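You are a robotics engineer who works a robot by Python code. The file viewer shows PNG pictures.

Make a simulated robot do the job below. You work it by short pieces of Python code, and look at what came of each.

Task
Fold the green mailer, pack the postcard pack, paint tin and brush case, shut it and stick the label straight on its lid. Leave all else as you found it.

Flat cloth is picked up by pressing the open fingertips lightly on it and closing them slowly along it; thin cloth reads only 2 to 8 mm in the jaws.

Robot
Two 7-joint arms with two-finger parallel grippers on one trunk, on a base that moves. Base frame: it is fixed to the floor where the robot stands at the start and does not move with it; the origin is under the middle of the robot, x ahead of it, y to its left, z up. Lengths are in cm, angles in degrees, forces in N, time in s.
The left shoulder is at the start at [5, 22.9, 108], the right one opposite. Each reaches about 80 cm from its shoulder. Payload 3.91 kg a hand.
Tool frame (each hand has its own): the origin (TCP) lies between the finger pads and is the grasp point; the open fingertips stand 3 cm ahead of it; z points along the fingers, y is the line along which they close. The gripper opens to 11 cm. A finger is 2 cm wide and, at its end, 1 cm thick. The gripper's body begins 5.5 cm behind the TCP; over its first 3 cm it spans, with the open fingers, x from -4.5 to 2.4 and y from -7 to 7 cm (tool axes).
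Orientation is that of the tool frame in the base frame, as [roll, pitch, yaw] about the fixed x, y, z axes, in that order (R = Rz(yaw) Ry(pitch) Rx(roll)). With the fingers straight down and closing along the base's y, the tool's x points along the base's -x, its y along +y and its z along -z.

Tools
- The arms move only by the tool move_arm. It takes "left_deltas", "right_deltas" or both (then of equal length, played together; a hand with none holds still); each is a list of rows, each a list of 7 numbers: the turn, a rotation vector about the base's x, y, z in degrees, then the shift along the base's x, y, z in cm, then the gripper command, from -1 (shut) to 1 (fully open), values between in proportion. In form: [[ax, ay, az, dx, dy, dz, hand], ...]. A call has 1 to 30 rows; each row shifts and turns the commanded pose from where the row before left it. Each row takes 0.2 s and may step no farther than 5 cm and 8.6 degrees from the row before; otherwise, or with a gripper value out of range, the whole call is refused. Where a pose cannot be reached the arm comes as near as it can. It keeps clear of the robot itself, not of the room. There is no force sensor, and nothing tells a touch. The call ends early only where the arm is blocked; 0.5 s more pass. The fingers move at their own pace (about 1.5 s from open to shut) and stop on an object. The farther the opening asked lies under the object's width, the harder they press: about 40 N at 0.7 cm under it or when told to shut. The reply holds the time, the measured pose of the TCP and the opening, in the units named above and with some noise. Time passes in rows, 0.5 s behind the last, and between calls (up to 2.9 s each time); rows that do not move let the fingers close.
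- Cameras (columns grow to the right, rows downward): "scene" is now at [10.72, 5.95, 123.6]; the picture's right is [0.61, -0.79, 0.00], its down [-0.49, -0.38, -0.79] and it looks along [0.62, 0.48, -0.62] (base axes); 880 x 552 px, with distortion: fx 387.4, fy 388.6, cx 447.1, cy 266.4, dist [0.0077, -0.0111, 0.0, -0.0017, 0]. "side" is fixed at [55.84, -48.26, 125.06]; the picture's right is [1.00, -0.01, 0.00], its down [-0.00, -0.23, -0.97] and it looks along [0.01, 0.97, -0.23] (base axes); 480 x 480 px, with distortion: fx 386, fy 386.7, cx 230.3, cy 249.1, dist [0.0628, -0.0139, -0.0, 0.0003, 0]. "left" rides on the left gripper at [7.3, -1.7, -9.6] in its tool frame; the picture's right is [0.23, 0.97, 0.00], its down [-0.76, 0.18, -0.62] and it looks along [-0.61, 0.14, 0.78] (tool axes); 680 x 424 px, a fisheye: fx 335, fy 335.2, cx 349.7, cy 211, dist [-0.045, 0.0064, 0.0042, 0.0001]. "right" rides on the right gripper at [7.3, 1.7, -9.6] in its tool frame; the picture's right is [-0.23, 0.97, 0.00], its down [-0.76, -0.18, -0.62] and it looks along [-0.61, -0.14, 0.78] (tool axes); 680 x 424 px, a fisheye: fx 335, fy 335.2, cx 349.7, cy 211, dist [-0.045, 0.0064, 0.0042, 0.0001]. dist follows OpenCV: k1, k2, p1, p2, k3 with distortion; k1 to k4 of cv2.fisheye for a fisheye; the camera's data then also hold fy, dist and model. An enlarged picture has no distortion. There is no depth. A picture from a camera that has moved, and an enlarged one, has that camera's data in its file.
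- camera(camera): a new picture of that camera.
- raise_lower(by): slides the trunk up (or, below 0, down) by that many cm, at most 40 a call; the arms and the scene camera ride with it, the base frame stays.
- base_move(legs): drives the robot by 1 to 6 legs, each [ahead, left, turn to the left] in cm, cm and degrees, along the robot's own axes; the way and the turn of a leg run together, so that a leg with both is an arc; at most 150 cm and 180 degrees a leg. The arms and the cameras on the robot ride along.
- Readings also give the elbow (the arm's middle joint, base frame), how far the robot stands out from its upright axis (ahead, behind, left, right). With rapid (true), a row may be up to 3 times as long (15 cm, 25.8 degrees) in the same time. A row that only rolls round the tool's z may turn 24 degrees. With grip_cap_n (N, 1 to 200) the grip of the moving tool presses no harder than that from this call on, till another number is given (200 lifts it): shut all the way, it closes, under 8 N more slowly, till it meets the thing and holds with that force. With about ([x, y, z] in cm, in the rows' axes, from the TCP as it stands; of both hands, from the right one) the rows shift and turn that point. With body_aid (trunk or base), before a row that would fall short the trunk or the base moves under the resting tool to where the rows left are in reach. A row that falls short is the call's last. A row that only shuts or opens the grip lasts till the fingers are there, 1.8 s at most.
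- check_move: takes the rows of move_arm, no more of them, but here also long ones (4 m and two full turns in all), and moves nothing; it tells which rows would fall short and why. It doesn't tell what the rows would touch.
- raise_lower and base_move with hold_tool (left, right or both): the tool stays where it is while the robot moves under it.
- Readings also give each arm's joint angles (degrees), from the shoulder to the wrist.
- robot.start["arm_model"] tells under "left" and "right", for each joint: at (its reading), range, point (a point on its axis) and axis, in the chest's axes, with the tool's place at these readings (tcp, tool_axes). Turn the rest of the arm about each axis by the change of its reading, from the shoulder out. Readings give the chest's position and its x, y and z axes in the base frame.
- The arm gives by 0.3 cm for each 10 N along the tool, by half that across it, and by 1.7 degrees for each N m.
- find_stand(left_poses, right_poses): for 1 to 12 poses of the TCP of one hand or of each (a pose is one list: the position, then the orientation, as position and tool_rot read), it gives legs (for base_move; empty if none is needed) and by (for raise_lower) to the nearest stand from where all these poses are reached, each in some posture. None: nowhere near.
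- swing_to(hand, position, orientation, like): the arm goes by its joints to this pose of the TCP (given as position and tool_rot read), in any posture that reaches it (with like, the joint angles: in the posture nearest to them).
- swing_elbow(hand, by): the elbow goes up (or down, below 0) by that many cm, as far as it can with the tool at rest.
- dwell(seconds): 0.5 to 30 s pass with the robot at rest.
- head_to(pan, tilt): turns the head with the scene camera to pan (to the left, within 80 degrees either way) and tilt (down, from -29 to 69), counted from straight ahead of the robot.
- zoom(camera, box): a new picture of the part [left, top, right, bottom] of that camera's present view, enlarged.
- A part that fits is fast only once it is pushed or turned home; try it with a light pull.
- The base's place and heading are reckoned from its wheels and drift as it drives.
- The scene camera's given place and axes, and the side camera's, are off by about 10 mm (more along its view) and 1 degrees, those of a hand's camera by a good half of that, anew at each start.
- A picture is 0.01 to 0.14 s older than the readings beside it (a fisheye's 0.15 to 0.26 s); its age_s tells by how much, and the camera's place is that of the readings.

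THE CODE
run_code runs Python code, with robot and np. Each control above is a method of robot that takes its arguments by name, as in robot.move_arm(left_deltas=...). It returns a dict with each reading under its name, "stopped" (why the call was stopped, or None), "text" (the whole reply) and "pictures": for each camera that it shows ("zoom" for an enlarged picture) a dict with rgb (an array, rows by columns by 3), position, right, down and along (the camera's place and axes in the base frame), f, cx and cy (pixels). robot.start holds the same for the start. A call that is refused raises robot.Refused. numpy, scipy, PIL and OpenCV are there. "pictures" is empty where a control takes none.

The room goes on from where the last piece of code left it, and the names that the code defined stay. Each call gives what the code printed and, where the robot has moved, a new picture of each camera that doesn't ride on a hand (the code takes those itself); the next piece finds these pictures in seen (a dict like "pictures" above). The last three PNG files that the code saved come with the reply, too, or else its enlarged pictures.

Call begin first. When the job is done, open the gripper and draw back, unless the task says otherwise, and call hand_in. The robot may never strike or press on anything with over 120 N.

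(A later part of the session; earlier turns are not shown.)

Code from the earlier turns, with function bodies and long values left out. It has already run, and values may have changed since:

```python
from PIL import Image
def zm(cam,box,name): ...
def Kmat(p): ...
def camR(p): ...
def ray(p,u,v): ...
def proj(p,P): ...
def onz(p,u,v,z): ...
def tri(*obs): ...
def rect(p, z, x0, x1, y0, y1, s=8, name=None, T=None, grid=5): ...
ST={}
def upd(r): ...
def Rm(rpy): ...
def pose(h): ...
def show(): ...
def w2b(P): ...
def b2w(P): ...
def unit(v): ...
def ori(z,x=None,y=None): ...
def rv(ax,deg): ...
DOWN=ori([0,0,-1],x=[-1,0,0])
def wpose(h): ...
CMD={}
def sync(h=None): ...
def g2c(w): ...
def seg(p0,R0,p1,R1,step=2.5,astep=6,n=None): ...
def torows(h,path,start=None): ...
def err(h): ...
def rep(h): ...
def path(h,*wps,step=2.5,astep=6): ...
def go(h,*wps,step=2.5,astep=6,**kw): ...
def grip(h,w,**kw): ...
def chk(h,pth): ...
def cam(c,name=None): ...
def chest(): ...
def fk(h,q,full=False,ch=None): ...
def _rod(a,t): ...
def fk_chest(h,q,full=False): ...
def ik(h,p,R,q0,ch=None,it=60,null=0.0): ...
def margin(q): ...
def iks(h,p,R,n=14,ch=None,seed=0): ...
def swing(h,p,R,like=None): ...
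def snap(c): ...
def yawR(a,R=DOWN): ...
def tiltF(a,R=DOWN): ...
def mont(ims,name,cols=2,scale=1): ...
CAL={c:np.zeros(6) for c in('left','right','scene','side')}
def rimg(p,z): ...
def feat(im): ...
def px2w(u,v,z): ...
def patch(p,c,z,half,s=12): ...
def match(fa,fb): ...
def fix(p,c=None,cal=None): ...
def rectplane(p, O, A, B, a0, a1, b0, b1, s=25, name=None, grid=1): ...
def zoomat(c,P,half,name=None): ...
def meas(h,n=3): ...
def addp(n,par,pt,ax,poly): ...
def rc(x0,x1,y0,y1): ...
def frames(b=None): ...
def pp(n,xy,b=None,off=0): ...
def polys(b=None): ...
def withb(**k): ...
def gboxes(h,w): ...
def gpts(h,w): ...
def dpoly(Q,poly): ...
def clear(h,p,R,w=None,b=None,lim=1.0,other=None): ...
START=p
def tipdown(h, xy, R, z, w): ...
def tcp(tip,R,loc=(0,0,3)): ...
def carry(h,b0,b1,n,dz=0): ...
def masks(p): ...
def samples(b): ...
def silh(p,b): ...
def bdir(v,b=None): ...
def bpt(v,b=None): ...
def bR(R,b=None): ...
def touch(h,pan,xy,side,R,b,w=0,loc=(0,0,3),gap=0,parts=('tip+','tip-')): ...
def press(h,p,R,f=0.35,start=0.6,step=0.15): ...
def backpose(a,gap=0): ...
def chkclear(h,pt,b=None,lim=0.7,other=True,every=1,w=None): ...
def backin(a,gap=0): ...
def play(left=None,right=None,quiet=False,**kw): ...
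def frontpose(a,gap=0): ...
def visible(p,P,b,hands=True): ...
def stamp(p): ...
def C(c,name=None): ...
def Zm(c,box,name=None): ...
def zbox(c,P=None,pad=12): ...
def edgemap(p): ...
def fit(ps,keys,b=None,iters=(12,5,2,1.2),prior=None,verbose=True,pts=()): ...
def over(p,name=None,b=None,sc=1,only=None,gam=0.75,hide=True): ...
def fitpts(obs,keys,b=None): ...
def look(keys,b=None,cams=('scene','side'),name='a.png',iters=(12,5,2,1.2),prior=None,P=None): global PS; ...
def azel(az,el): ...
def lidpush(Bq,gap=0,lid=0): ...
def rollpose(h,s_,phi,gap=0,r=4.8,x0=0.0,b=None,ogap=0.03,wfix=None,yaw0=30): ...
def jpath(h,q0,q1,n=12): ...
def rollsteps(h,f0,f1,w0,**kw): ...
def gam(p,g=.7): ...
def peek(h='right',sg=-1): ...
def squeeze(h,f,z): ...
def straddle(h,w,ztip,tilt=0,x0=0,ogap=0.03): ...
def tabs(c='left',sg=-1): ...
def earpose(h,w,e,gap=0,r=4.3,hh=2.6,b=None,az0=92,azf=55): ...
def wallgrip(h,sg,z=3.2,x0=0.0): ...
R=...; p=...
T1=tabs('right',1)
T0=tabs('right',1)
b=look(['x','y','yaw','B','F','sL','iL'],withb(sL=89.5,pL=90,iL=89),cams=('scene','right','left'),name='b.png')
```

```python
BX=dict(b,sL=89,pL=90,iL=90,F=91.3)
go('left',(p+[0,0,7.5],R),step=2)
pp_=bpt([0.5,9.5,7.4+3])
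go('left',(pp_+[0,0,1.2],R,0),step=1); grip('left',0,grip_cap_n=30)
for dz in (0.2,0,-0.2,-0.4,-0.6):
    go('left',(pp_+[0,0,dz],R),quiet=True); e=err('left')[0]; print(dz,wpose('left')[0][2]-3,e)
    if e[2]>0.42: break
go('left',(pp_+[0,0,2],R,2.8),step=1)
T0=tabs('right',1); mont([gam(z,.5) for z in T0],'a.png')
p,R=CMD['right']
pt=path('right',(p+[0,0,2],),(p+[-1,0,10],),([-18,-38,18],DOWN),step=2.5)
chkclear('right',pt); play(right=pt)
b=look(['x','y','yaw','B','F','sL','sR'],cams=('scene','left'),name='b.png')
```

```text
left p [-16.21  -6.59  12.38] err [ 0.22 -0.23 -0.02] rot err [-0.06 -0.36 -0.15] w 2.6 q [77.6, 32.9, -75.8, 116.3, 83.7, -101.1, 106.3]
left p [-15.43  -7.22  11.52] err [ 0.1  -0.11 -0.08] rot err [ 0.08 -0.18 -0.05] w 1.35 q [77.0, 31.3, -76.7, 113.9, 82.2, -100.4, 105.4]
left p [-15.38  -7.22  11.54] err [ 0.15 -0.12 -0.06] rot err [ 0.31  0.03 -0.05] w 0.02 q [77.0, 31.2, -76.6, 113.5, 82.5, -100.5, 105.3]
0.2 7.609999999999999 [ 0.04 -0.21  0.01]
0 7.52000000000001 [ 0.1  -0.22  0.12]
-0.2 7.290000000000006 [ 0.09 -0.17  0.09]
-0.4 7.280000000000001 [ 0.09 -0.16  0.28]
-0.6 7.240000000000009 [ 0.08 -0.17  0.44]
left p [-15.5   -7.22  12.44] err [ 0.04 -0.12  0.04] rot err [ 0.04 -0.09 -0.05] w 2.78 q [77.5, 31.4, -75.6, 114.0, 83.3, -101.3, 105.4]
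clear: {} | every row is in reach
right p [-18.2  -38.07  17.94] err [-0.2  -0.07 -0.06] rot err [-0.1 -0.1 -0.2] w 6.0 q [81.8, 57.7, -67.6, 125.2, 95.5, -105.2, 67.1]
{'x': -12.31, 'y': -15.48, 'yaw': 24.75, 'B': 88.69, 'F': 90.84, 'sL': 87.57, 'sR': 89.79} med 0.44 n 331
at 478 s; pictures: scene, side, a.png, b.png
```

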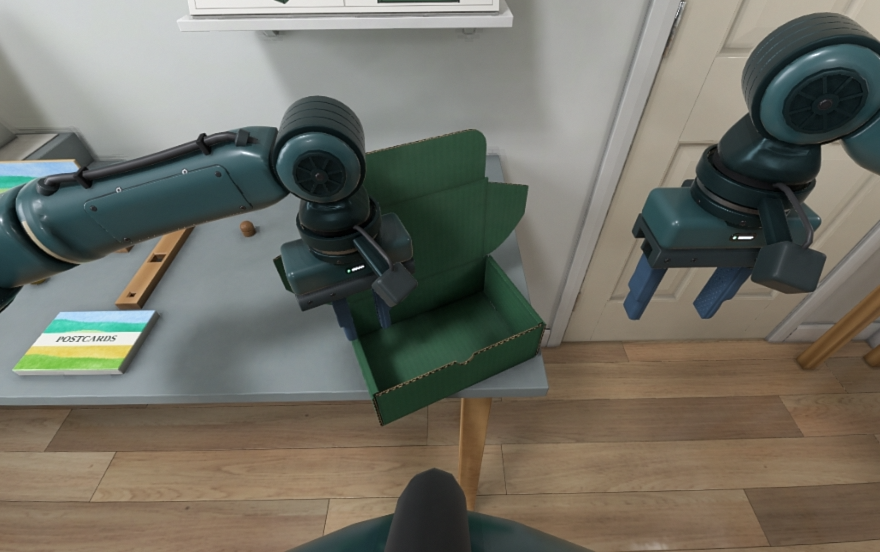

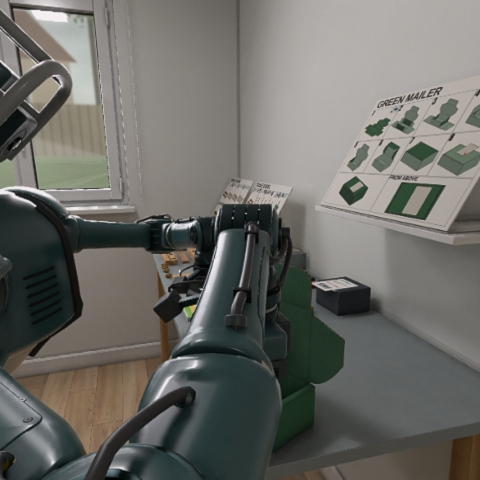

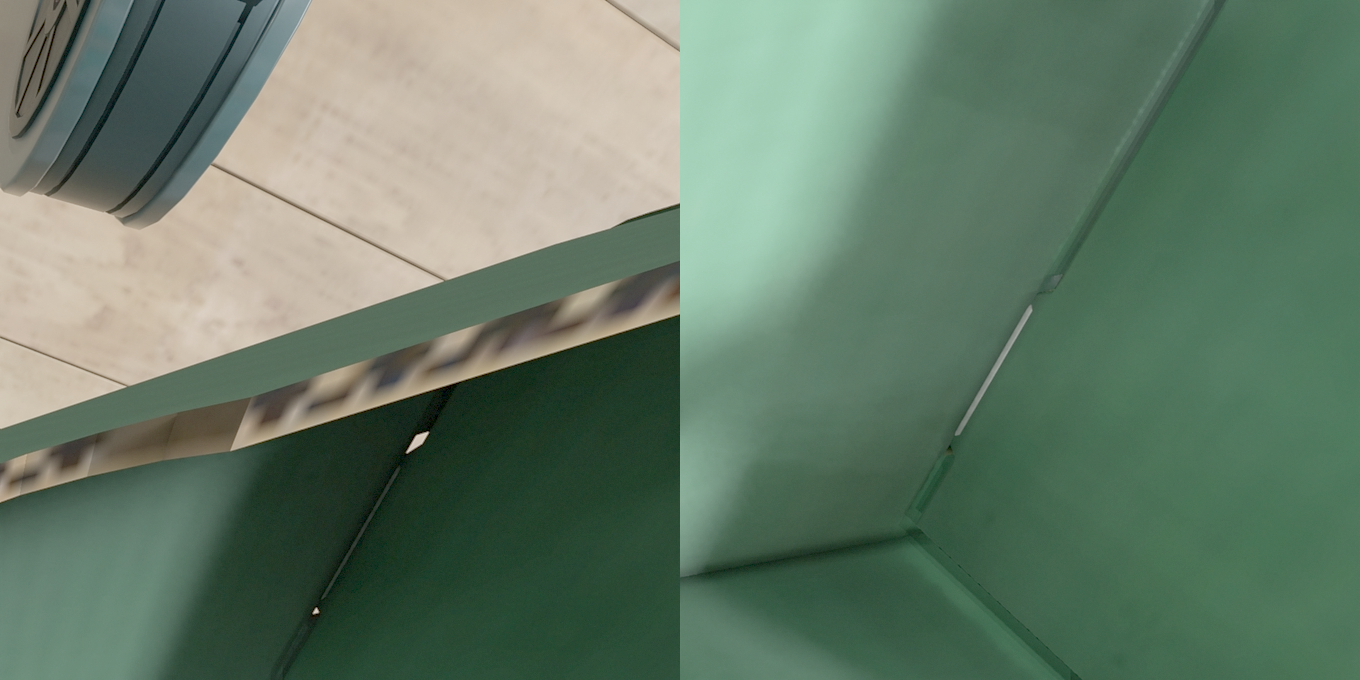

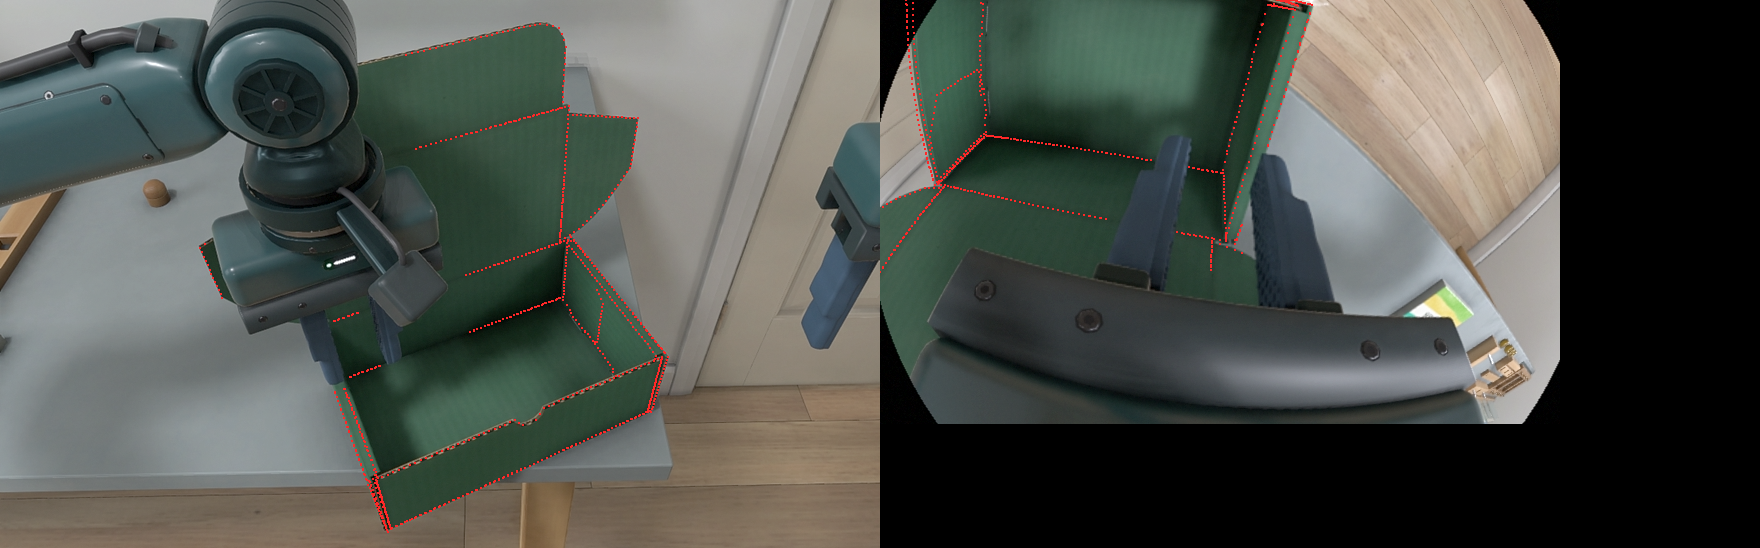

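```python
BX=b
pg,Rg=wallgrip('left',1); pg=pg+bdir([0,0.1,0])
go('left',(pg+[0,0,6],Rg),(pg,),step=2)
grip('left',0,grip_cap_n=12)
pt=carry('left',(BX['x'],BX['y'],BX['yaw']),(-5,0,0),20,dz=0.05)
print(chk('left',pt)); play(left=pt)
grip('left',2.8)
go('left',(CMD['left'][0]+[0,0,8],),([-10,28,16],DOWN,11),step=3)
BX=look(['x','y','yaw','B','F','sL','sR'],withb(x=-5,y=0,yaw=0),cams=('scene','side','left'))
```

```text
left p [-16.72  -6.01   6.33] err [ 0.03 -0.18  0.13] rot err [-0.   -0.   -0.15] w 2.78 q [71.8, 34.8, -80.6, 116.8, 76.3, -95.5, 104.9]
left p [-16.72  -6.01   6.34] err [ 0.03 -0.18  0.14] rot err [-0.   -0.   -0.15] w 0.9 q [71.8, 34.9, -80.6, 116.8, 76.3, -95.5, 104.9]
every row is in reach
left p [-5.01 10.47  6.38] err [-0.01 -0.16  0.13] rot err [-0.2  0.1  0.1] w 0.9 q [73.9, 49.9, -78.1, 93.8, 79.9, -90.1, 43.1]
left p [-4.94 10.47  6.21] err [ 0.06 -0.16 -0.04] rot err [-0.2  0.1  0.1] w 2.82 q [73.8, 49.9, -78.2, 93.8, 79.8, -90.0, 43.1]
left p [-10.1   27.82  16.09] err [-0.1  -0.18  0.09] rot err [-0.1  0.2  0. ] w 10.99 q [81.0, 73.7, -71.8, 94.6, 88.2, -99.9, 20.6]
{'x': -4.91, 'y': 0.07, 'yaw': 0.14, 'B': 88.87, 'F': 91.2, 'sL': 89.35, 'sR': 88.09} med 0.44 n 406
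at 489 s; pictures: scene, side, a.png
```

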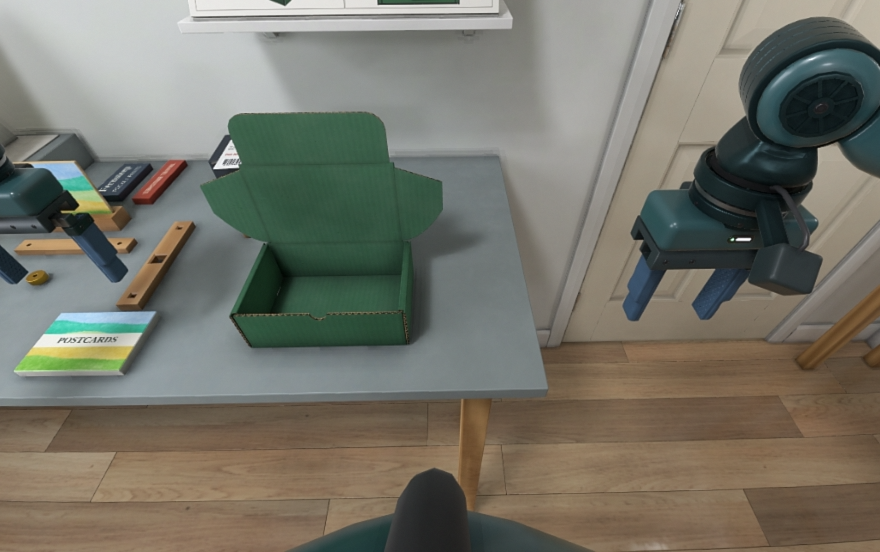

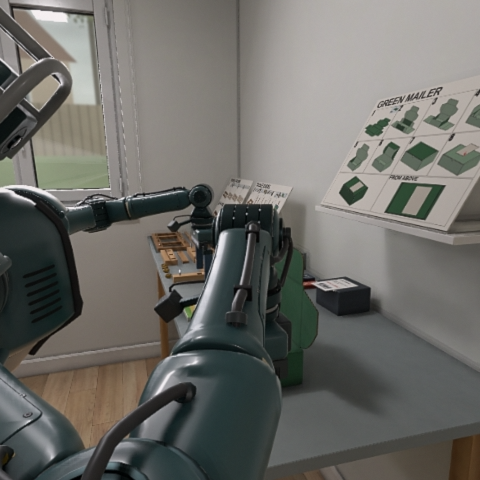

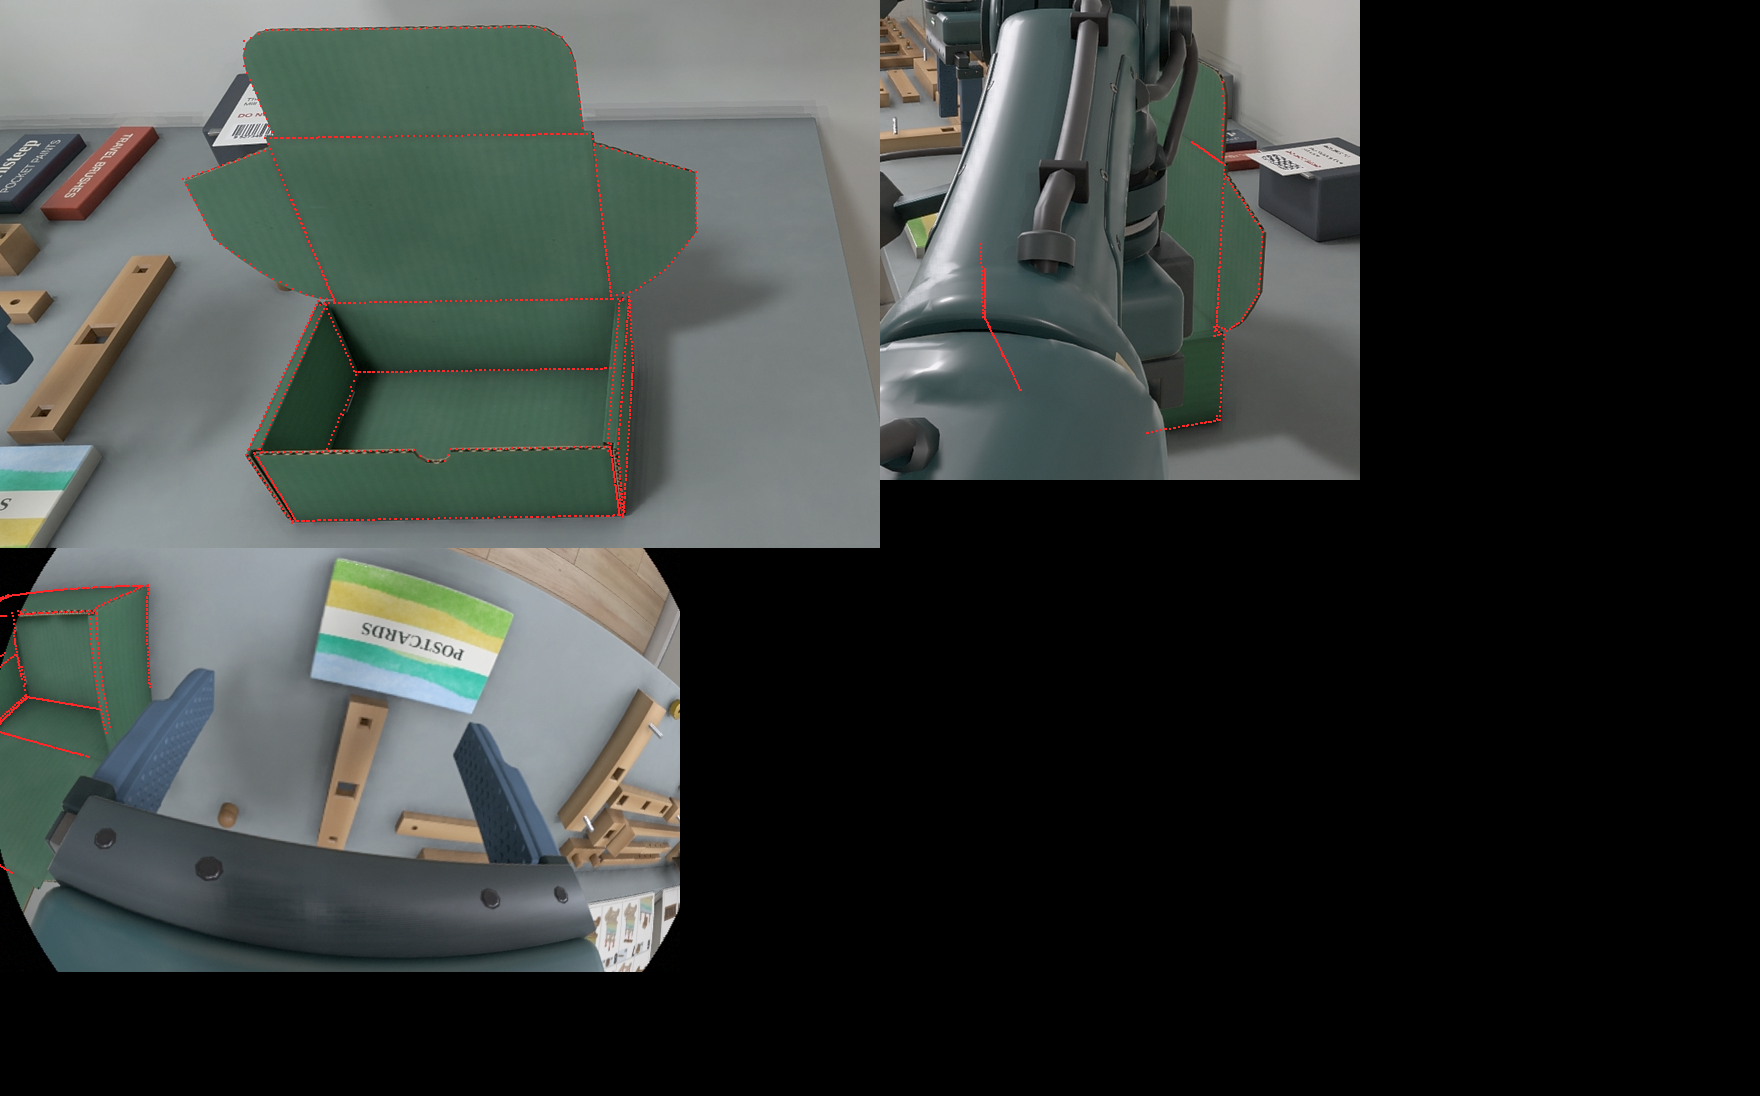

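```python
print(ST.keys())
p=C('scene'); Image.fromarray(gam(p)).save('a.png')
p2=C('side'); Image.fromarray(gam(p2)).save('b.png')
print(ST)
Image.fromarray(robot.start['pictures']['scene']['rgb']).save('c.png')
```

```text
dict_keys(['stopped', 't', 'left_position', 'left_tool_rot', 'left_grip_width', 'left_joint angles', 'left_elbow', 'right_position', 'right_tool_rot', 'right_grip_width', 'right_joint angles', 'right_elbow', 'trunk travel left (down, up)', 'robot x, y, heading', 'stands out', 'chest position', 'chest axes', 'head pan, tilt', 'right hand out of reach, approached as far as the arm can', "right joints allow a turn about the tool's z of", "left joints allow a turn about the tool's z of", 'left hand out of reach, approached as far as the arm can'])
{'stopped': None, 't': 489.0, 'left_position': [48.54, 56.26, 96.05], 'left_tool_rot': [-179.9, -0.2, -165.0], 'left_grip_width': 10.99, 'left_joint angles': [81.0, 73.7, -71.8, 94.6, 88.2, -99.9, 20.6], 'left_elbow': [19.08, 57.06, 110.03], 'right_position': [57.81, -9.47, 97.88], 'right_tool_rot': [-179.9, 0.0, -165.2], 'right_grip_width': 6.0, 'right_joint angles': [82.1, 57.8, -68.4, 125.2, 95.2, -104.7, 67.0], 'right_elbow': [51.79, -37.81, 109.28], 'trunk travel left (down, up)': [-33.0, 17.3], 'robot x, y, heading': [17.37, 2.7, 14.4], 'stands out': [48.4, 29.5, 58.1, 54.7], 'chest position': [17.17, 2.87, 110.93], 'chest axes': [[0.9672, 0.2541, -0.0001], [-0.2541, 0.9672, 0.0002], [0.0001, -0.0002, 1.0]], 'head pan, tilt': [0.0, 44.9], 'right hand out of reach, approached as far as the arm can': 'row 8 (row 8: joint 1, 2 at its end (1 is at the shoulder); short by 1.3 cm and 0.0 degrees)', "right joints allow a turn about the tool's z of": [100.0, -240.0], "left joints allow a turn about the tool's z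 of": [190.0, -150.0], 'left hand out of reach, approached as far as the arm can': 'row 4 (row 4: joint 4 at its end (1 is at the shoulder); short by 2.8 cm and 3.0 degrees)'}
at 489 s; pictures: a.png, b.png, c.png
```

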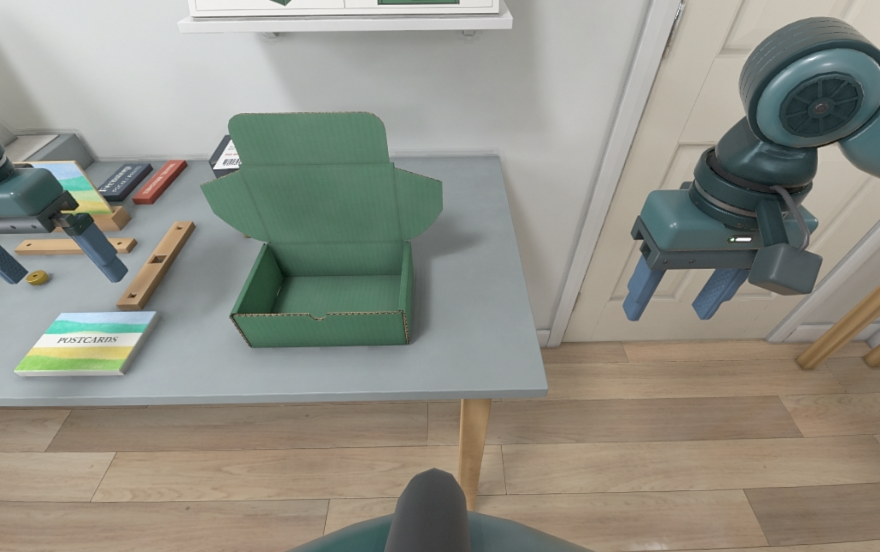

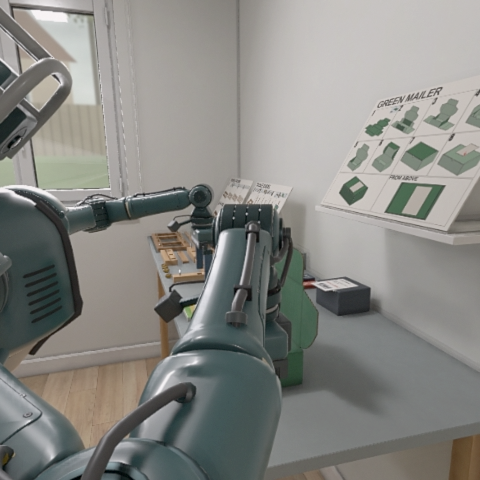

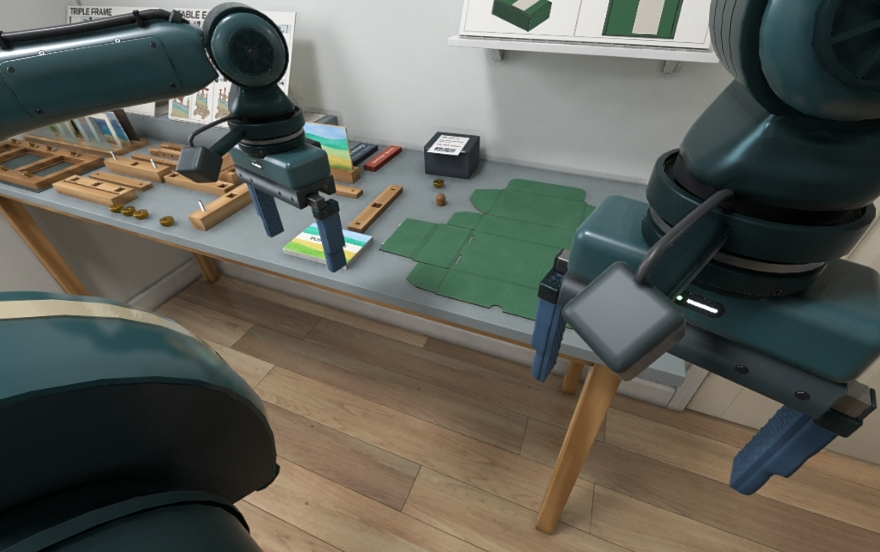

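```python
sync()
play(left=path('left',([-16,26,24],DOWN)), right=path('right',([-26,-50,22],DOWN)))
r=upd(robot.base_move(legs=[[0,36,0]])); print(r['text']); sync(); rep('left'); rep('right')
print(b2w([ST['robot x, y, heading'][0],ST['robot x, y, heading'][1],80]))
upd(robot.head_to(pan=10,tilt=38))
p=C('scene'); Image.fromarray(gam(p)).save('a.png')
```

```text
left p [-15.81  26.04  24.09] err [0.19 0.04 0.09] rot err [ 0.1 -0.1  0. ] w 10.99 q [87.5, 79.3, -64.9, 105.9, 95.9, -111.8, 27.9]
right p [-26.01 -49.99  22.  ] err [-0.01  0.01  0.  ] rot err [-0.1 -0.1 -0.1] w 6.0 q [82.9, 88.5, -59.4, 133.5, 106.4, -107.0, 47.1]
t: 494.6
left_position: [34.24, 88.54, 103.96]
left_tool_rot: [179.9, 0.1, -165.1]
left_grip_width: 10.99
left_joint angles: [87.5, 79.3, -64.9, 105.9, 95.9, -111.8, 27.9]
left_elbow: [6.56, 92.83, 111.48]
right_position: [43.99, 12.53, 101.99]
right_tool_rot: [-179.9, 0.0, -165.2]
right_grip_width: 6.0
right_joint angles: [82.8, 88.4, -59.5, 133.4, 106.4, -107.0, 47.1]
right_elbow: [29.13, -11.79, 111.62]
trunk travel left (down, up): [-33.1, 17.2]
robot x, y, heading: [8.02, 38.57, 14.5]
stands out: [42.7, 29.5, 59.2, 60.2]
chest position: [7.89, 38.31, 111.08]
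chest axes: [[0.9675, 0.2529, 0.0], [-0.2529, 0.9675, 0.0003], [0.0001, -0.0003, 1.0]]
head pan, tilt: [0.0, 44.9]
left p [-15.56  62.7   24.  ] err [0. 0. 0.] rot err [0. 0. 0.] w 10.99 q [87.5, 79.3, -64.9, 105.9, 95.9, -111.8, 27.9]
right p [-25.82 -13.24  22.03] err [0. 0. 0.] rot err [0. 0. 0.] w 6.0 q [82.8, 88.4, -59.5, 133.4, 106.4, -107.0, 47.1]
[-53.82  21.22   0.04]
at 496 s; pictures: scene, side, a.png
```

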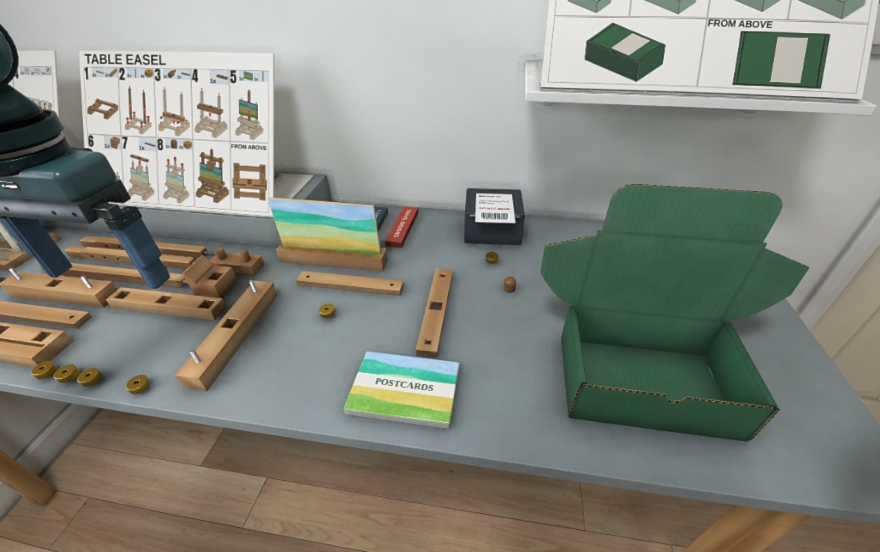

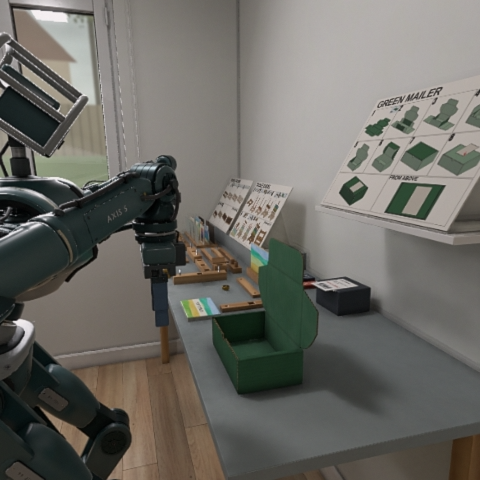

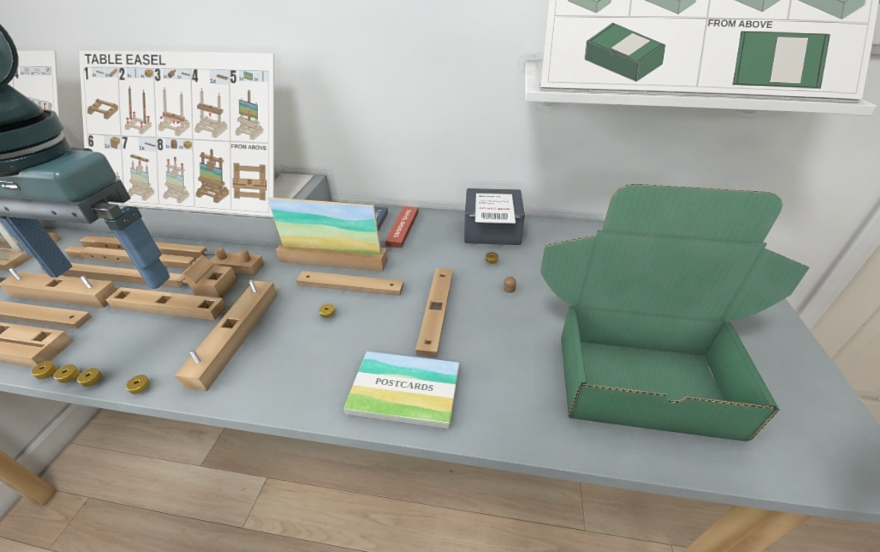

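```python
b=look(['x','y','yaw'],cams=('scene',))
b2=look(['x','y','yaw'],cams=('side',),name=None)
p=C('scene')
z1=Zm('scene',[330,170,550,308],'b.png')
z2=Zm('scene',[320,320,500,433],'c.png')
Z1,Z2=z1,z2
```

```text
{'x': -4.84, 'y': 0.46, 'yaw': 0.21} med 0.29 n 310
{'x': -4.93, 'y': -0.01, 'yaw': 0.11} med 0.33 n 272
at 496 s; pictures: a.png, b.png, c.png
```

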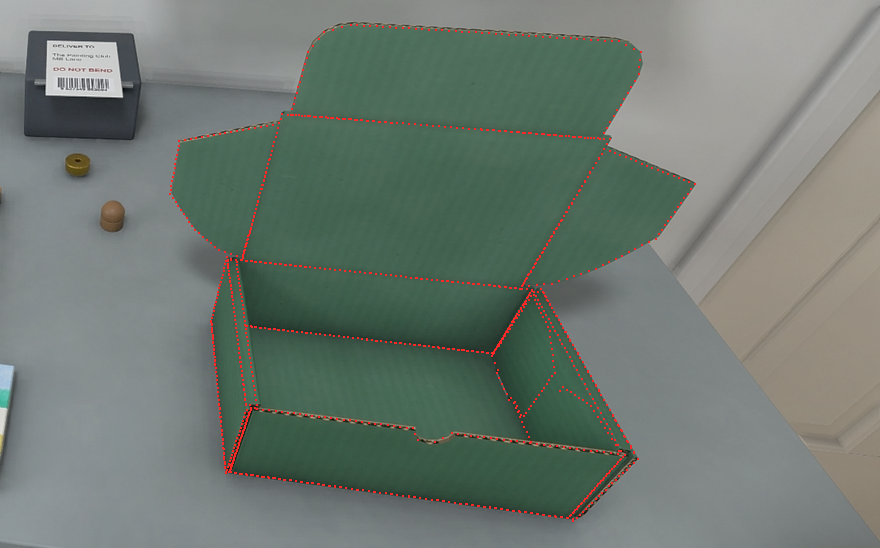

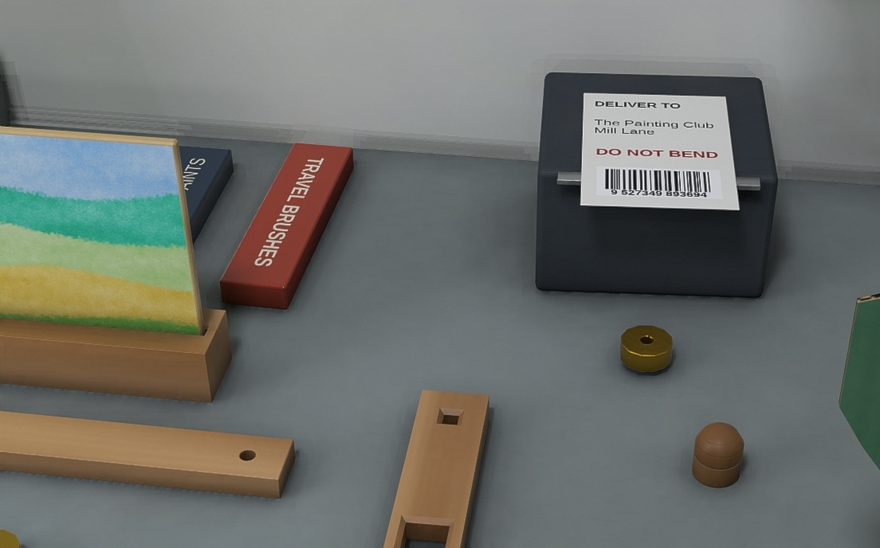

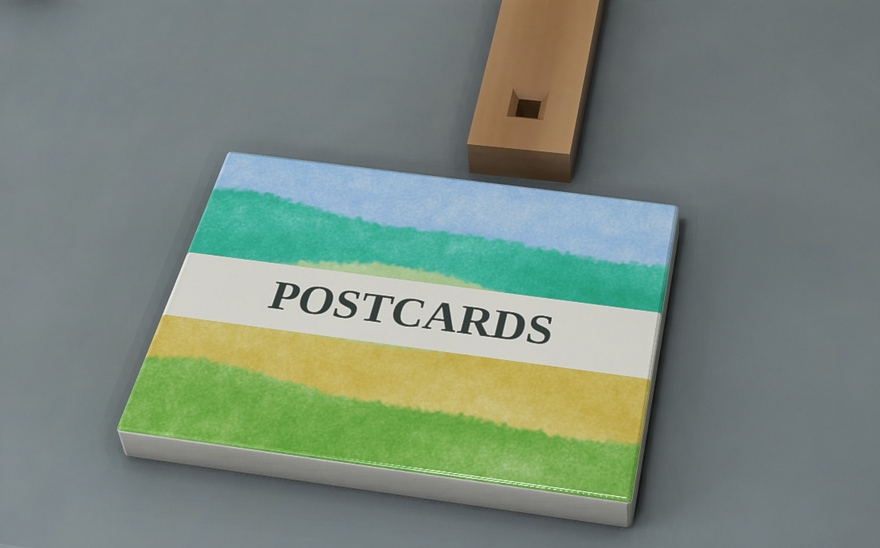

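```python
print(CAL)
np.set_printoptions(precision=2,suppress=True)
def height(p,top,bot):
    Pb=onz(p,*bot,0); o,d=ray(p,*top); t=((Pb-o)[:2]@d[:2])/(d[:2]@d[:2]); return Pb,(o+t*d)
print('pc',height(Z2,(118,431),(125,457)),height(Z2,(630,503),(627,528)))
for uv in [(229,153),(679,205),(630,503),(118,431)]: print(onz(Z2,*uv,1.2))
print('bar',height(Z2,(468,145),(469,173)),height(Z2,(572,153),(571,182)))
print('case',height(Z1,(221,281),(223,302)),height(Z1,(286,288),(287,309)))
for uv in [(296,144),(352,147),(286,288),(221,281)]: print(onz(Z1,*uv,2.0))
print('tin',onz(Z1,231,149,1.8))
print('stand',height(Z1,(208,352),(212,402)),height(Z1,(226,311),(231,356)))
print('disp',height(Z1,(538,172),(536,289)),height(Z1,(775,180),(762,297)))
```

```text
{'left': array([-0.11,  0.18,  0.02,  0.37, -0.07,  0.59]), 'right': array([-0.85,  0.05, -0.03, -0.08,  0.22, -1.02]), 'scene': array([-0.47,  0.11,  0.58,  0.37, -0.53, -0.27]), 'side': array([-0.02, -0.58,  0.65,  0.25,  0.45, -0.18])}
pc (array([-15.6 ,  40.44,   0.  ]), array([-15.58,  40.42,   1.26])) (array([-15.49,  26.58,   0.  ]), array([-15.48,  26.5 ,   1.24]))
[-6.01 40.49  1.2 ]
[-5.84 26.51  1.2 ]
[-15.46  26.5    1.2 ]
[-15.55  40.45   1.2 ]
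bar (array([-4.71, 33.28, -0.  ]), array([-4.69, 33.24,  1.34])) (array([-4.56, 30.06,  0.  ]), array([-4.55, 30.  ,  1.39]))
case (array([22.29, 45.91,  0.  ]), array([22.31, 45.88,  1.34])) (array([22.18, 42.41,  0.  ]), array([22.2 , 42.36,  1.34]))
[35.67 45.15  2.  ]
[35.81 41.83  2.  ]
[21.28 42.07  2.  ]
[21.4  45.54  2.  ]
tin [34.88 48.89  1.8 ]
stand (array([14.13, 44.1 ,  0.  ]), array([14.18, 43.97,  3.03])) (array([17.82, 44.2 ,  0.  ]), array([17.84, 44.16,  2.79]))
disp (array([25.94, 29.73,  0.  ]), array([25.93, 29.78,  7.18])) (array([26.98, 17.85,  0.  ]), array([26.99, 18.  ,  7.13]))
at 496 s; pictures: none, as the robot has not moved
```

```python
BX.update(x=-4.84,y=0.46,yaw=0.21)
ps=C('side')
def ony(p,u,v,y):
    o,d=ray(p,u,v); return o+d*(y-o[1])/d[1]
def onx(p,u,v,x):
    o,d=ray(p,u,v); return o+d*(x-o[0])/d[0]
for uv in [(132,437),(113,440),(112,412),(75,385),(40,345),(50,290),(55,240)]:
    print(uv,ony(ps,*uv,14),ony(ps,*uv,28))
for uv in [(296,144),(352,147),(286,288),(221,281)]: print(onz(Z1,*uv,1.35))
p=C('scene')
# painting top corners, using START view for triangulation
print(tri((Z1,177,141),(START,347,127)) if 'START' in globals() else None)
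print(START.keys() if isinstance(START,dict) else type(START))
```

```text
(132, 437) [-32.35  14.   -23.54] [-32.73  28.   -34.23]
(113, 440) [-36.89  14.   -23.3 ] [-37.98  28.   -33.95]
(112, 412) [-36.61  14.   -15.6 ] [-37.66  28.   -25.05]
(75, 385) [-44.26  14.    -6.83] [-46.5   28.   -14.91]
(40, 345) [-50.52  14.     4.32] [-53.74  28.    -2.01]
(50, 290) [-47.21  14.    16.9 ] [-49.91  28.    12.55]
(55, 240) [-45.04  14.    27.97] [-47.41  28.    25.35]
[36.77 45.48  1.35]
[36.91 42.11  1.35]
[22.18 42.35  1.35]
[22.29 45.88  1.35]
(array([-124.35,  -15.48,   92.4 ]), [6.83, 6.83])
dict_keys(['position', 'right', 'down', 'along', 'f', 'cx', 'cy', 'fy', 'dist', 'model', 'age_s', 'rgb', 'cam'])
at 496 s; pictures: none, as the robot has not moved
```

```python
R90=yawR(90)
pt=path('right',([-16,5,20],yawR(45),10.9),([-10.7,35,12],R90,10.9),step=3.5,astep=7)
chkclear('right',pt)
print(chk('right',pt+path('right',([-10.7,35,3.2],R90))[-1:]))
for P in ([-10.7,35,3.2],[-4.84,1.9,3.6],[-4.84,1.9,14]):
    print(ik('right',np.array(P),R90,np.array(ST['right_joint angles'])))
```

```text
clear: {} | every row is in reach
every row is in reach
(array([ 75.14, -12.39, -87.6 ,  63.28,  74.52, -88.43, -14.83]), 0.00013845288002919959)
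(array([ 70.85,  39.2 , -78.34,  91.9 ,  75.25, -89.79, -39.19]), 0.0002006204144471554)
(array([  79.02,   39.09,  -71.3 ,   94.03,   82.15, -102.17,  -37.7 ]), 9.86335336002368e-05)
at 496 s; pictures: scene, side
```

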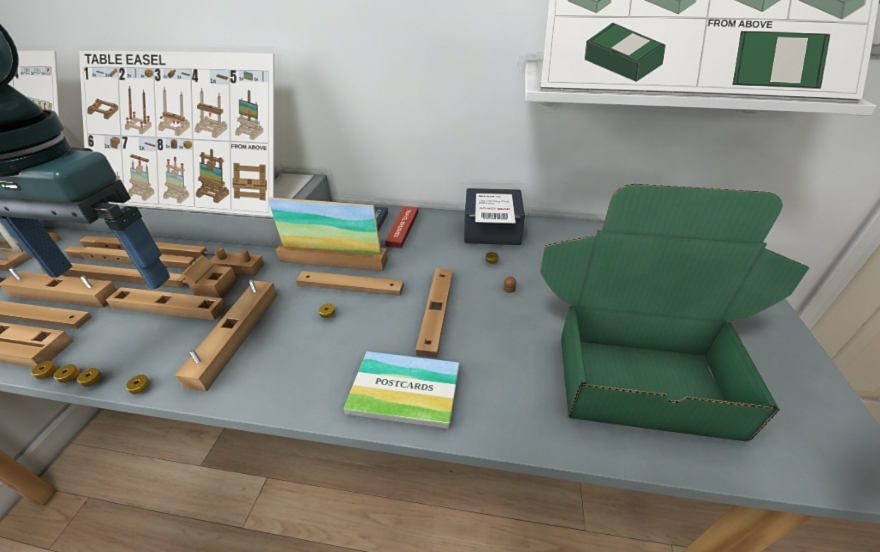

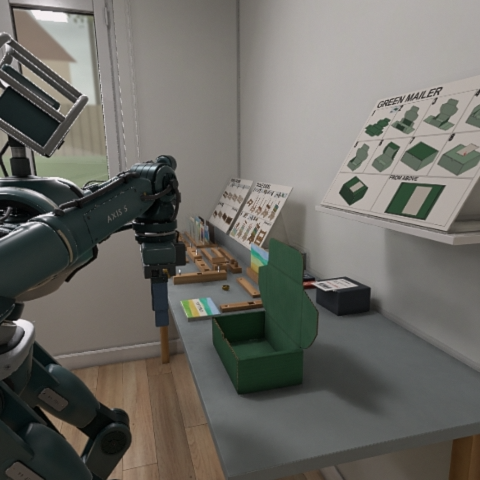

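```python
play(right=pt,grip_cap_n=25)
go('right',([-10.7,35,7],R90))
pr=C('right'); Image.fromarray(gam(pr)).save('a.png')
rect(pr,1.25,-20,2,22,46,s=30,name='b.png',grid=1)
```

```text
right p [-10.82  35.1   11.9 ] err [-0.12  0.1  -0.1 ] rot err [-0.1  0.1  0.3] w 10.93 q [86.6, -12.0, -86.1, 66.1, 85.1, -93.0, -12.8]
right p [-10.6   35.08   6.98] err [ 0.1   0.08 -0.02] rot err [-0.1  0.1  0.3] w 10.93 q [82.6, -12.1, -91.0, 64.7, 83.3, -87.5, -13.6]
at 501 s; pictures: scene, side, a.png, b.png
```

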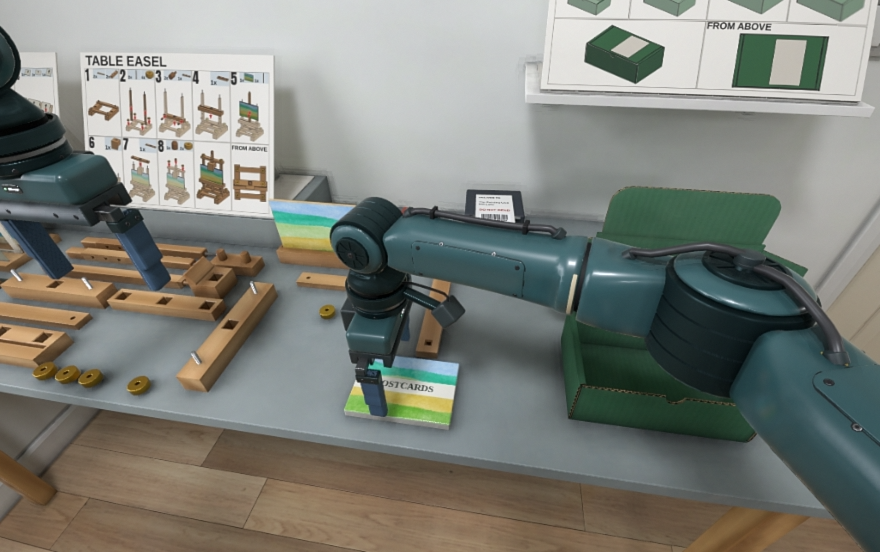

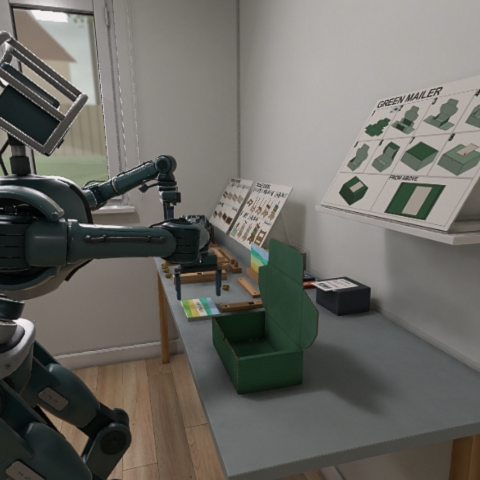

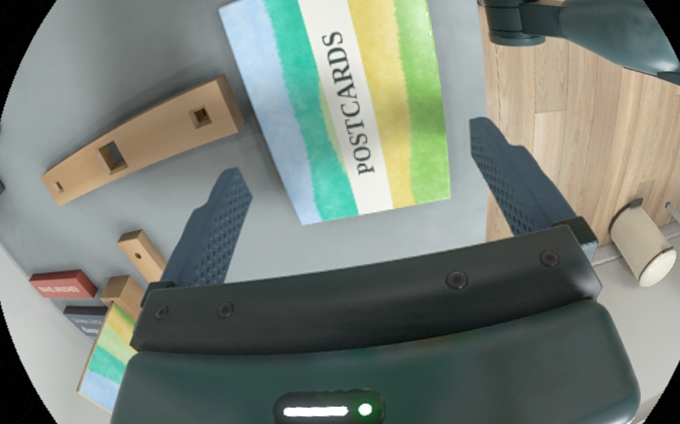

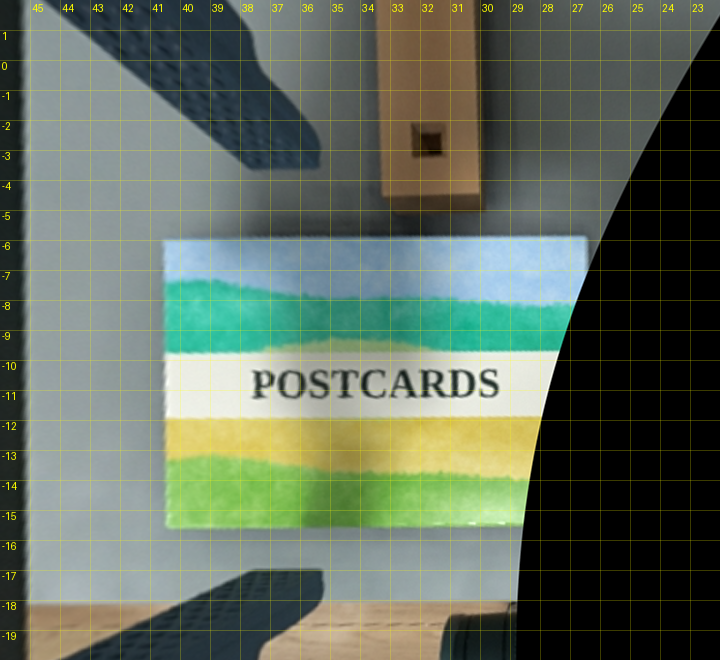

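```python
Rp=yawR(90.3)
go('right',([-10.78,35.05,5],Rp,10.6),([-10.78,35.05,3.22],Rp),step=1.0)
pr=C('right'); Image.fromarray(gam(pr)).save('a.png')
grip('right',0,grip_cap_n=25)
upd(robot.dwell(seconds=0.5)); rep('right')
pr=C('right'); Image.fromarray(gam(pr)).save('b.png')
```

```text
right p [-10.55  35.07   3.2 ] err [ 0.23  0.02 -0.02] rot err [-0.1  0.1 -0. ] w 10.64 q [78.8, -12.5, -93.3, 62.9, 80.6, -84.5, -14.5]
right p [-10.56  35.05   3.2 ] err [ 0.22 -0.   -0.02] rot err [-0.1  0.1 -0. ] w 9.53 q [78.8, -12.4, -93.2, 62.9, 80.6, -84.5, -14.5]
right p [-10.56  35.05   3.2 ] err [ 0.22 -0.   -0.02] rot err [-0.1  0.1 -0. ] w 9.53 q [78.8, -12.4, -93.2, 62.9, 80.6, -84.5, -14.5]
at 504 s; pictures: scene, side, a.png, b.png
```

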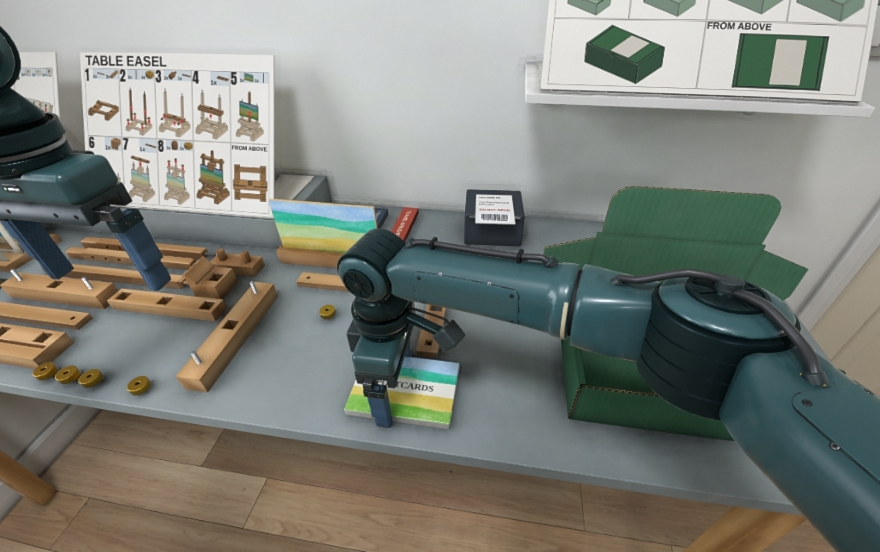

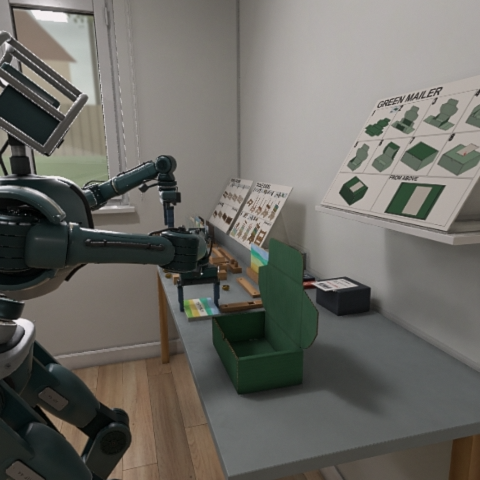

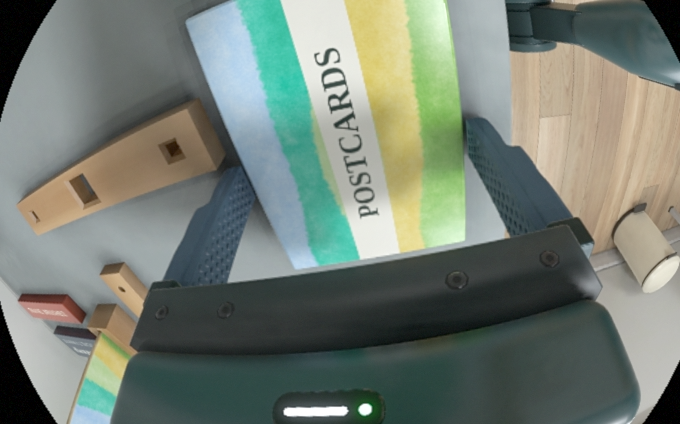

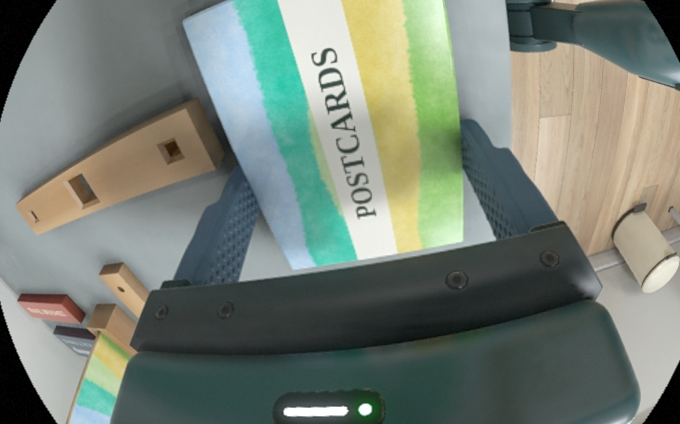

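```python
go('right',([-10.9,35.05,6],Rp),step=1.0)
go('right',([-11,35.05,13.5],Rp),step=2)
pr=C('right'); Image.fromarray(gam(pr)).save('a.png')
Rb=yawR(90.2)
go('right',([-9,2.0,13.5],Rb),([-4.9,2.0,13.5],Rb),([-4.9,2.0,11.5],Rb),step=2.2)
print(ST['right_elbow'],b2w(ST['right_elbow']))
pr=C('right'); over(pr,'b.png',sc=1.5)
rect(pr,7.1,-15,5,-13,14,s=30,name='c.png',grid=1)
```

```text
right p [-10.66  35.02   5.96] err [ 0.24 -0.03 -0.04] rot err [-0.1  0.1 -0. ] w 9.53 q [81.2, -11.9, -91.0, 65.0, 81.9, -87.3, -13.5]
right p [-10.83  34.78  13.33] err [ 0.17 -0.27 -0.17] rot err [-0.1  0.1 -0. ] w 9.53 q [88.2, -11.2, -85.7, 67.3, 86.6, -93.7, -12.4]
right p [-4.78  2.06 11.53] err [0.12 0.06 0.03] rot err [-0.1  0.1  0.1] w 9.53 q [84.2, 40.6, -83.5, 94.0, 85.8, -93.1, -37.6]
[47.21, 5.66, 108.93] [-24.48 -20.71  28.97]
at 510 s; pictures: scene, side, a.png, b.png, c.png
```

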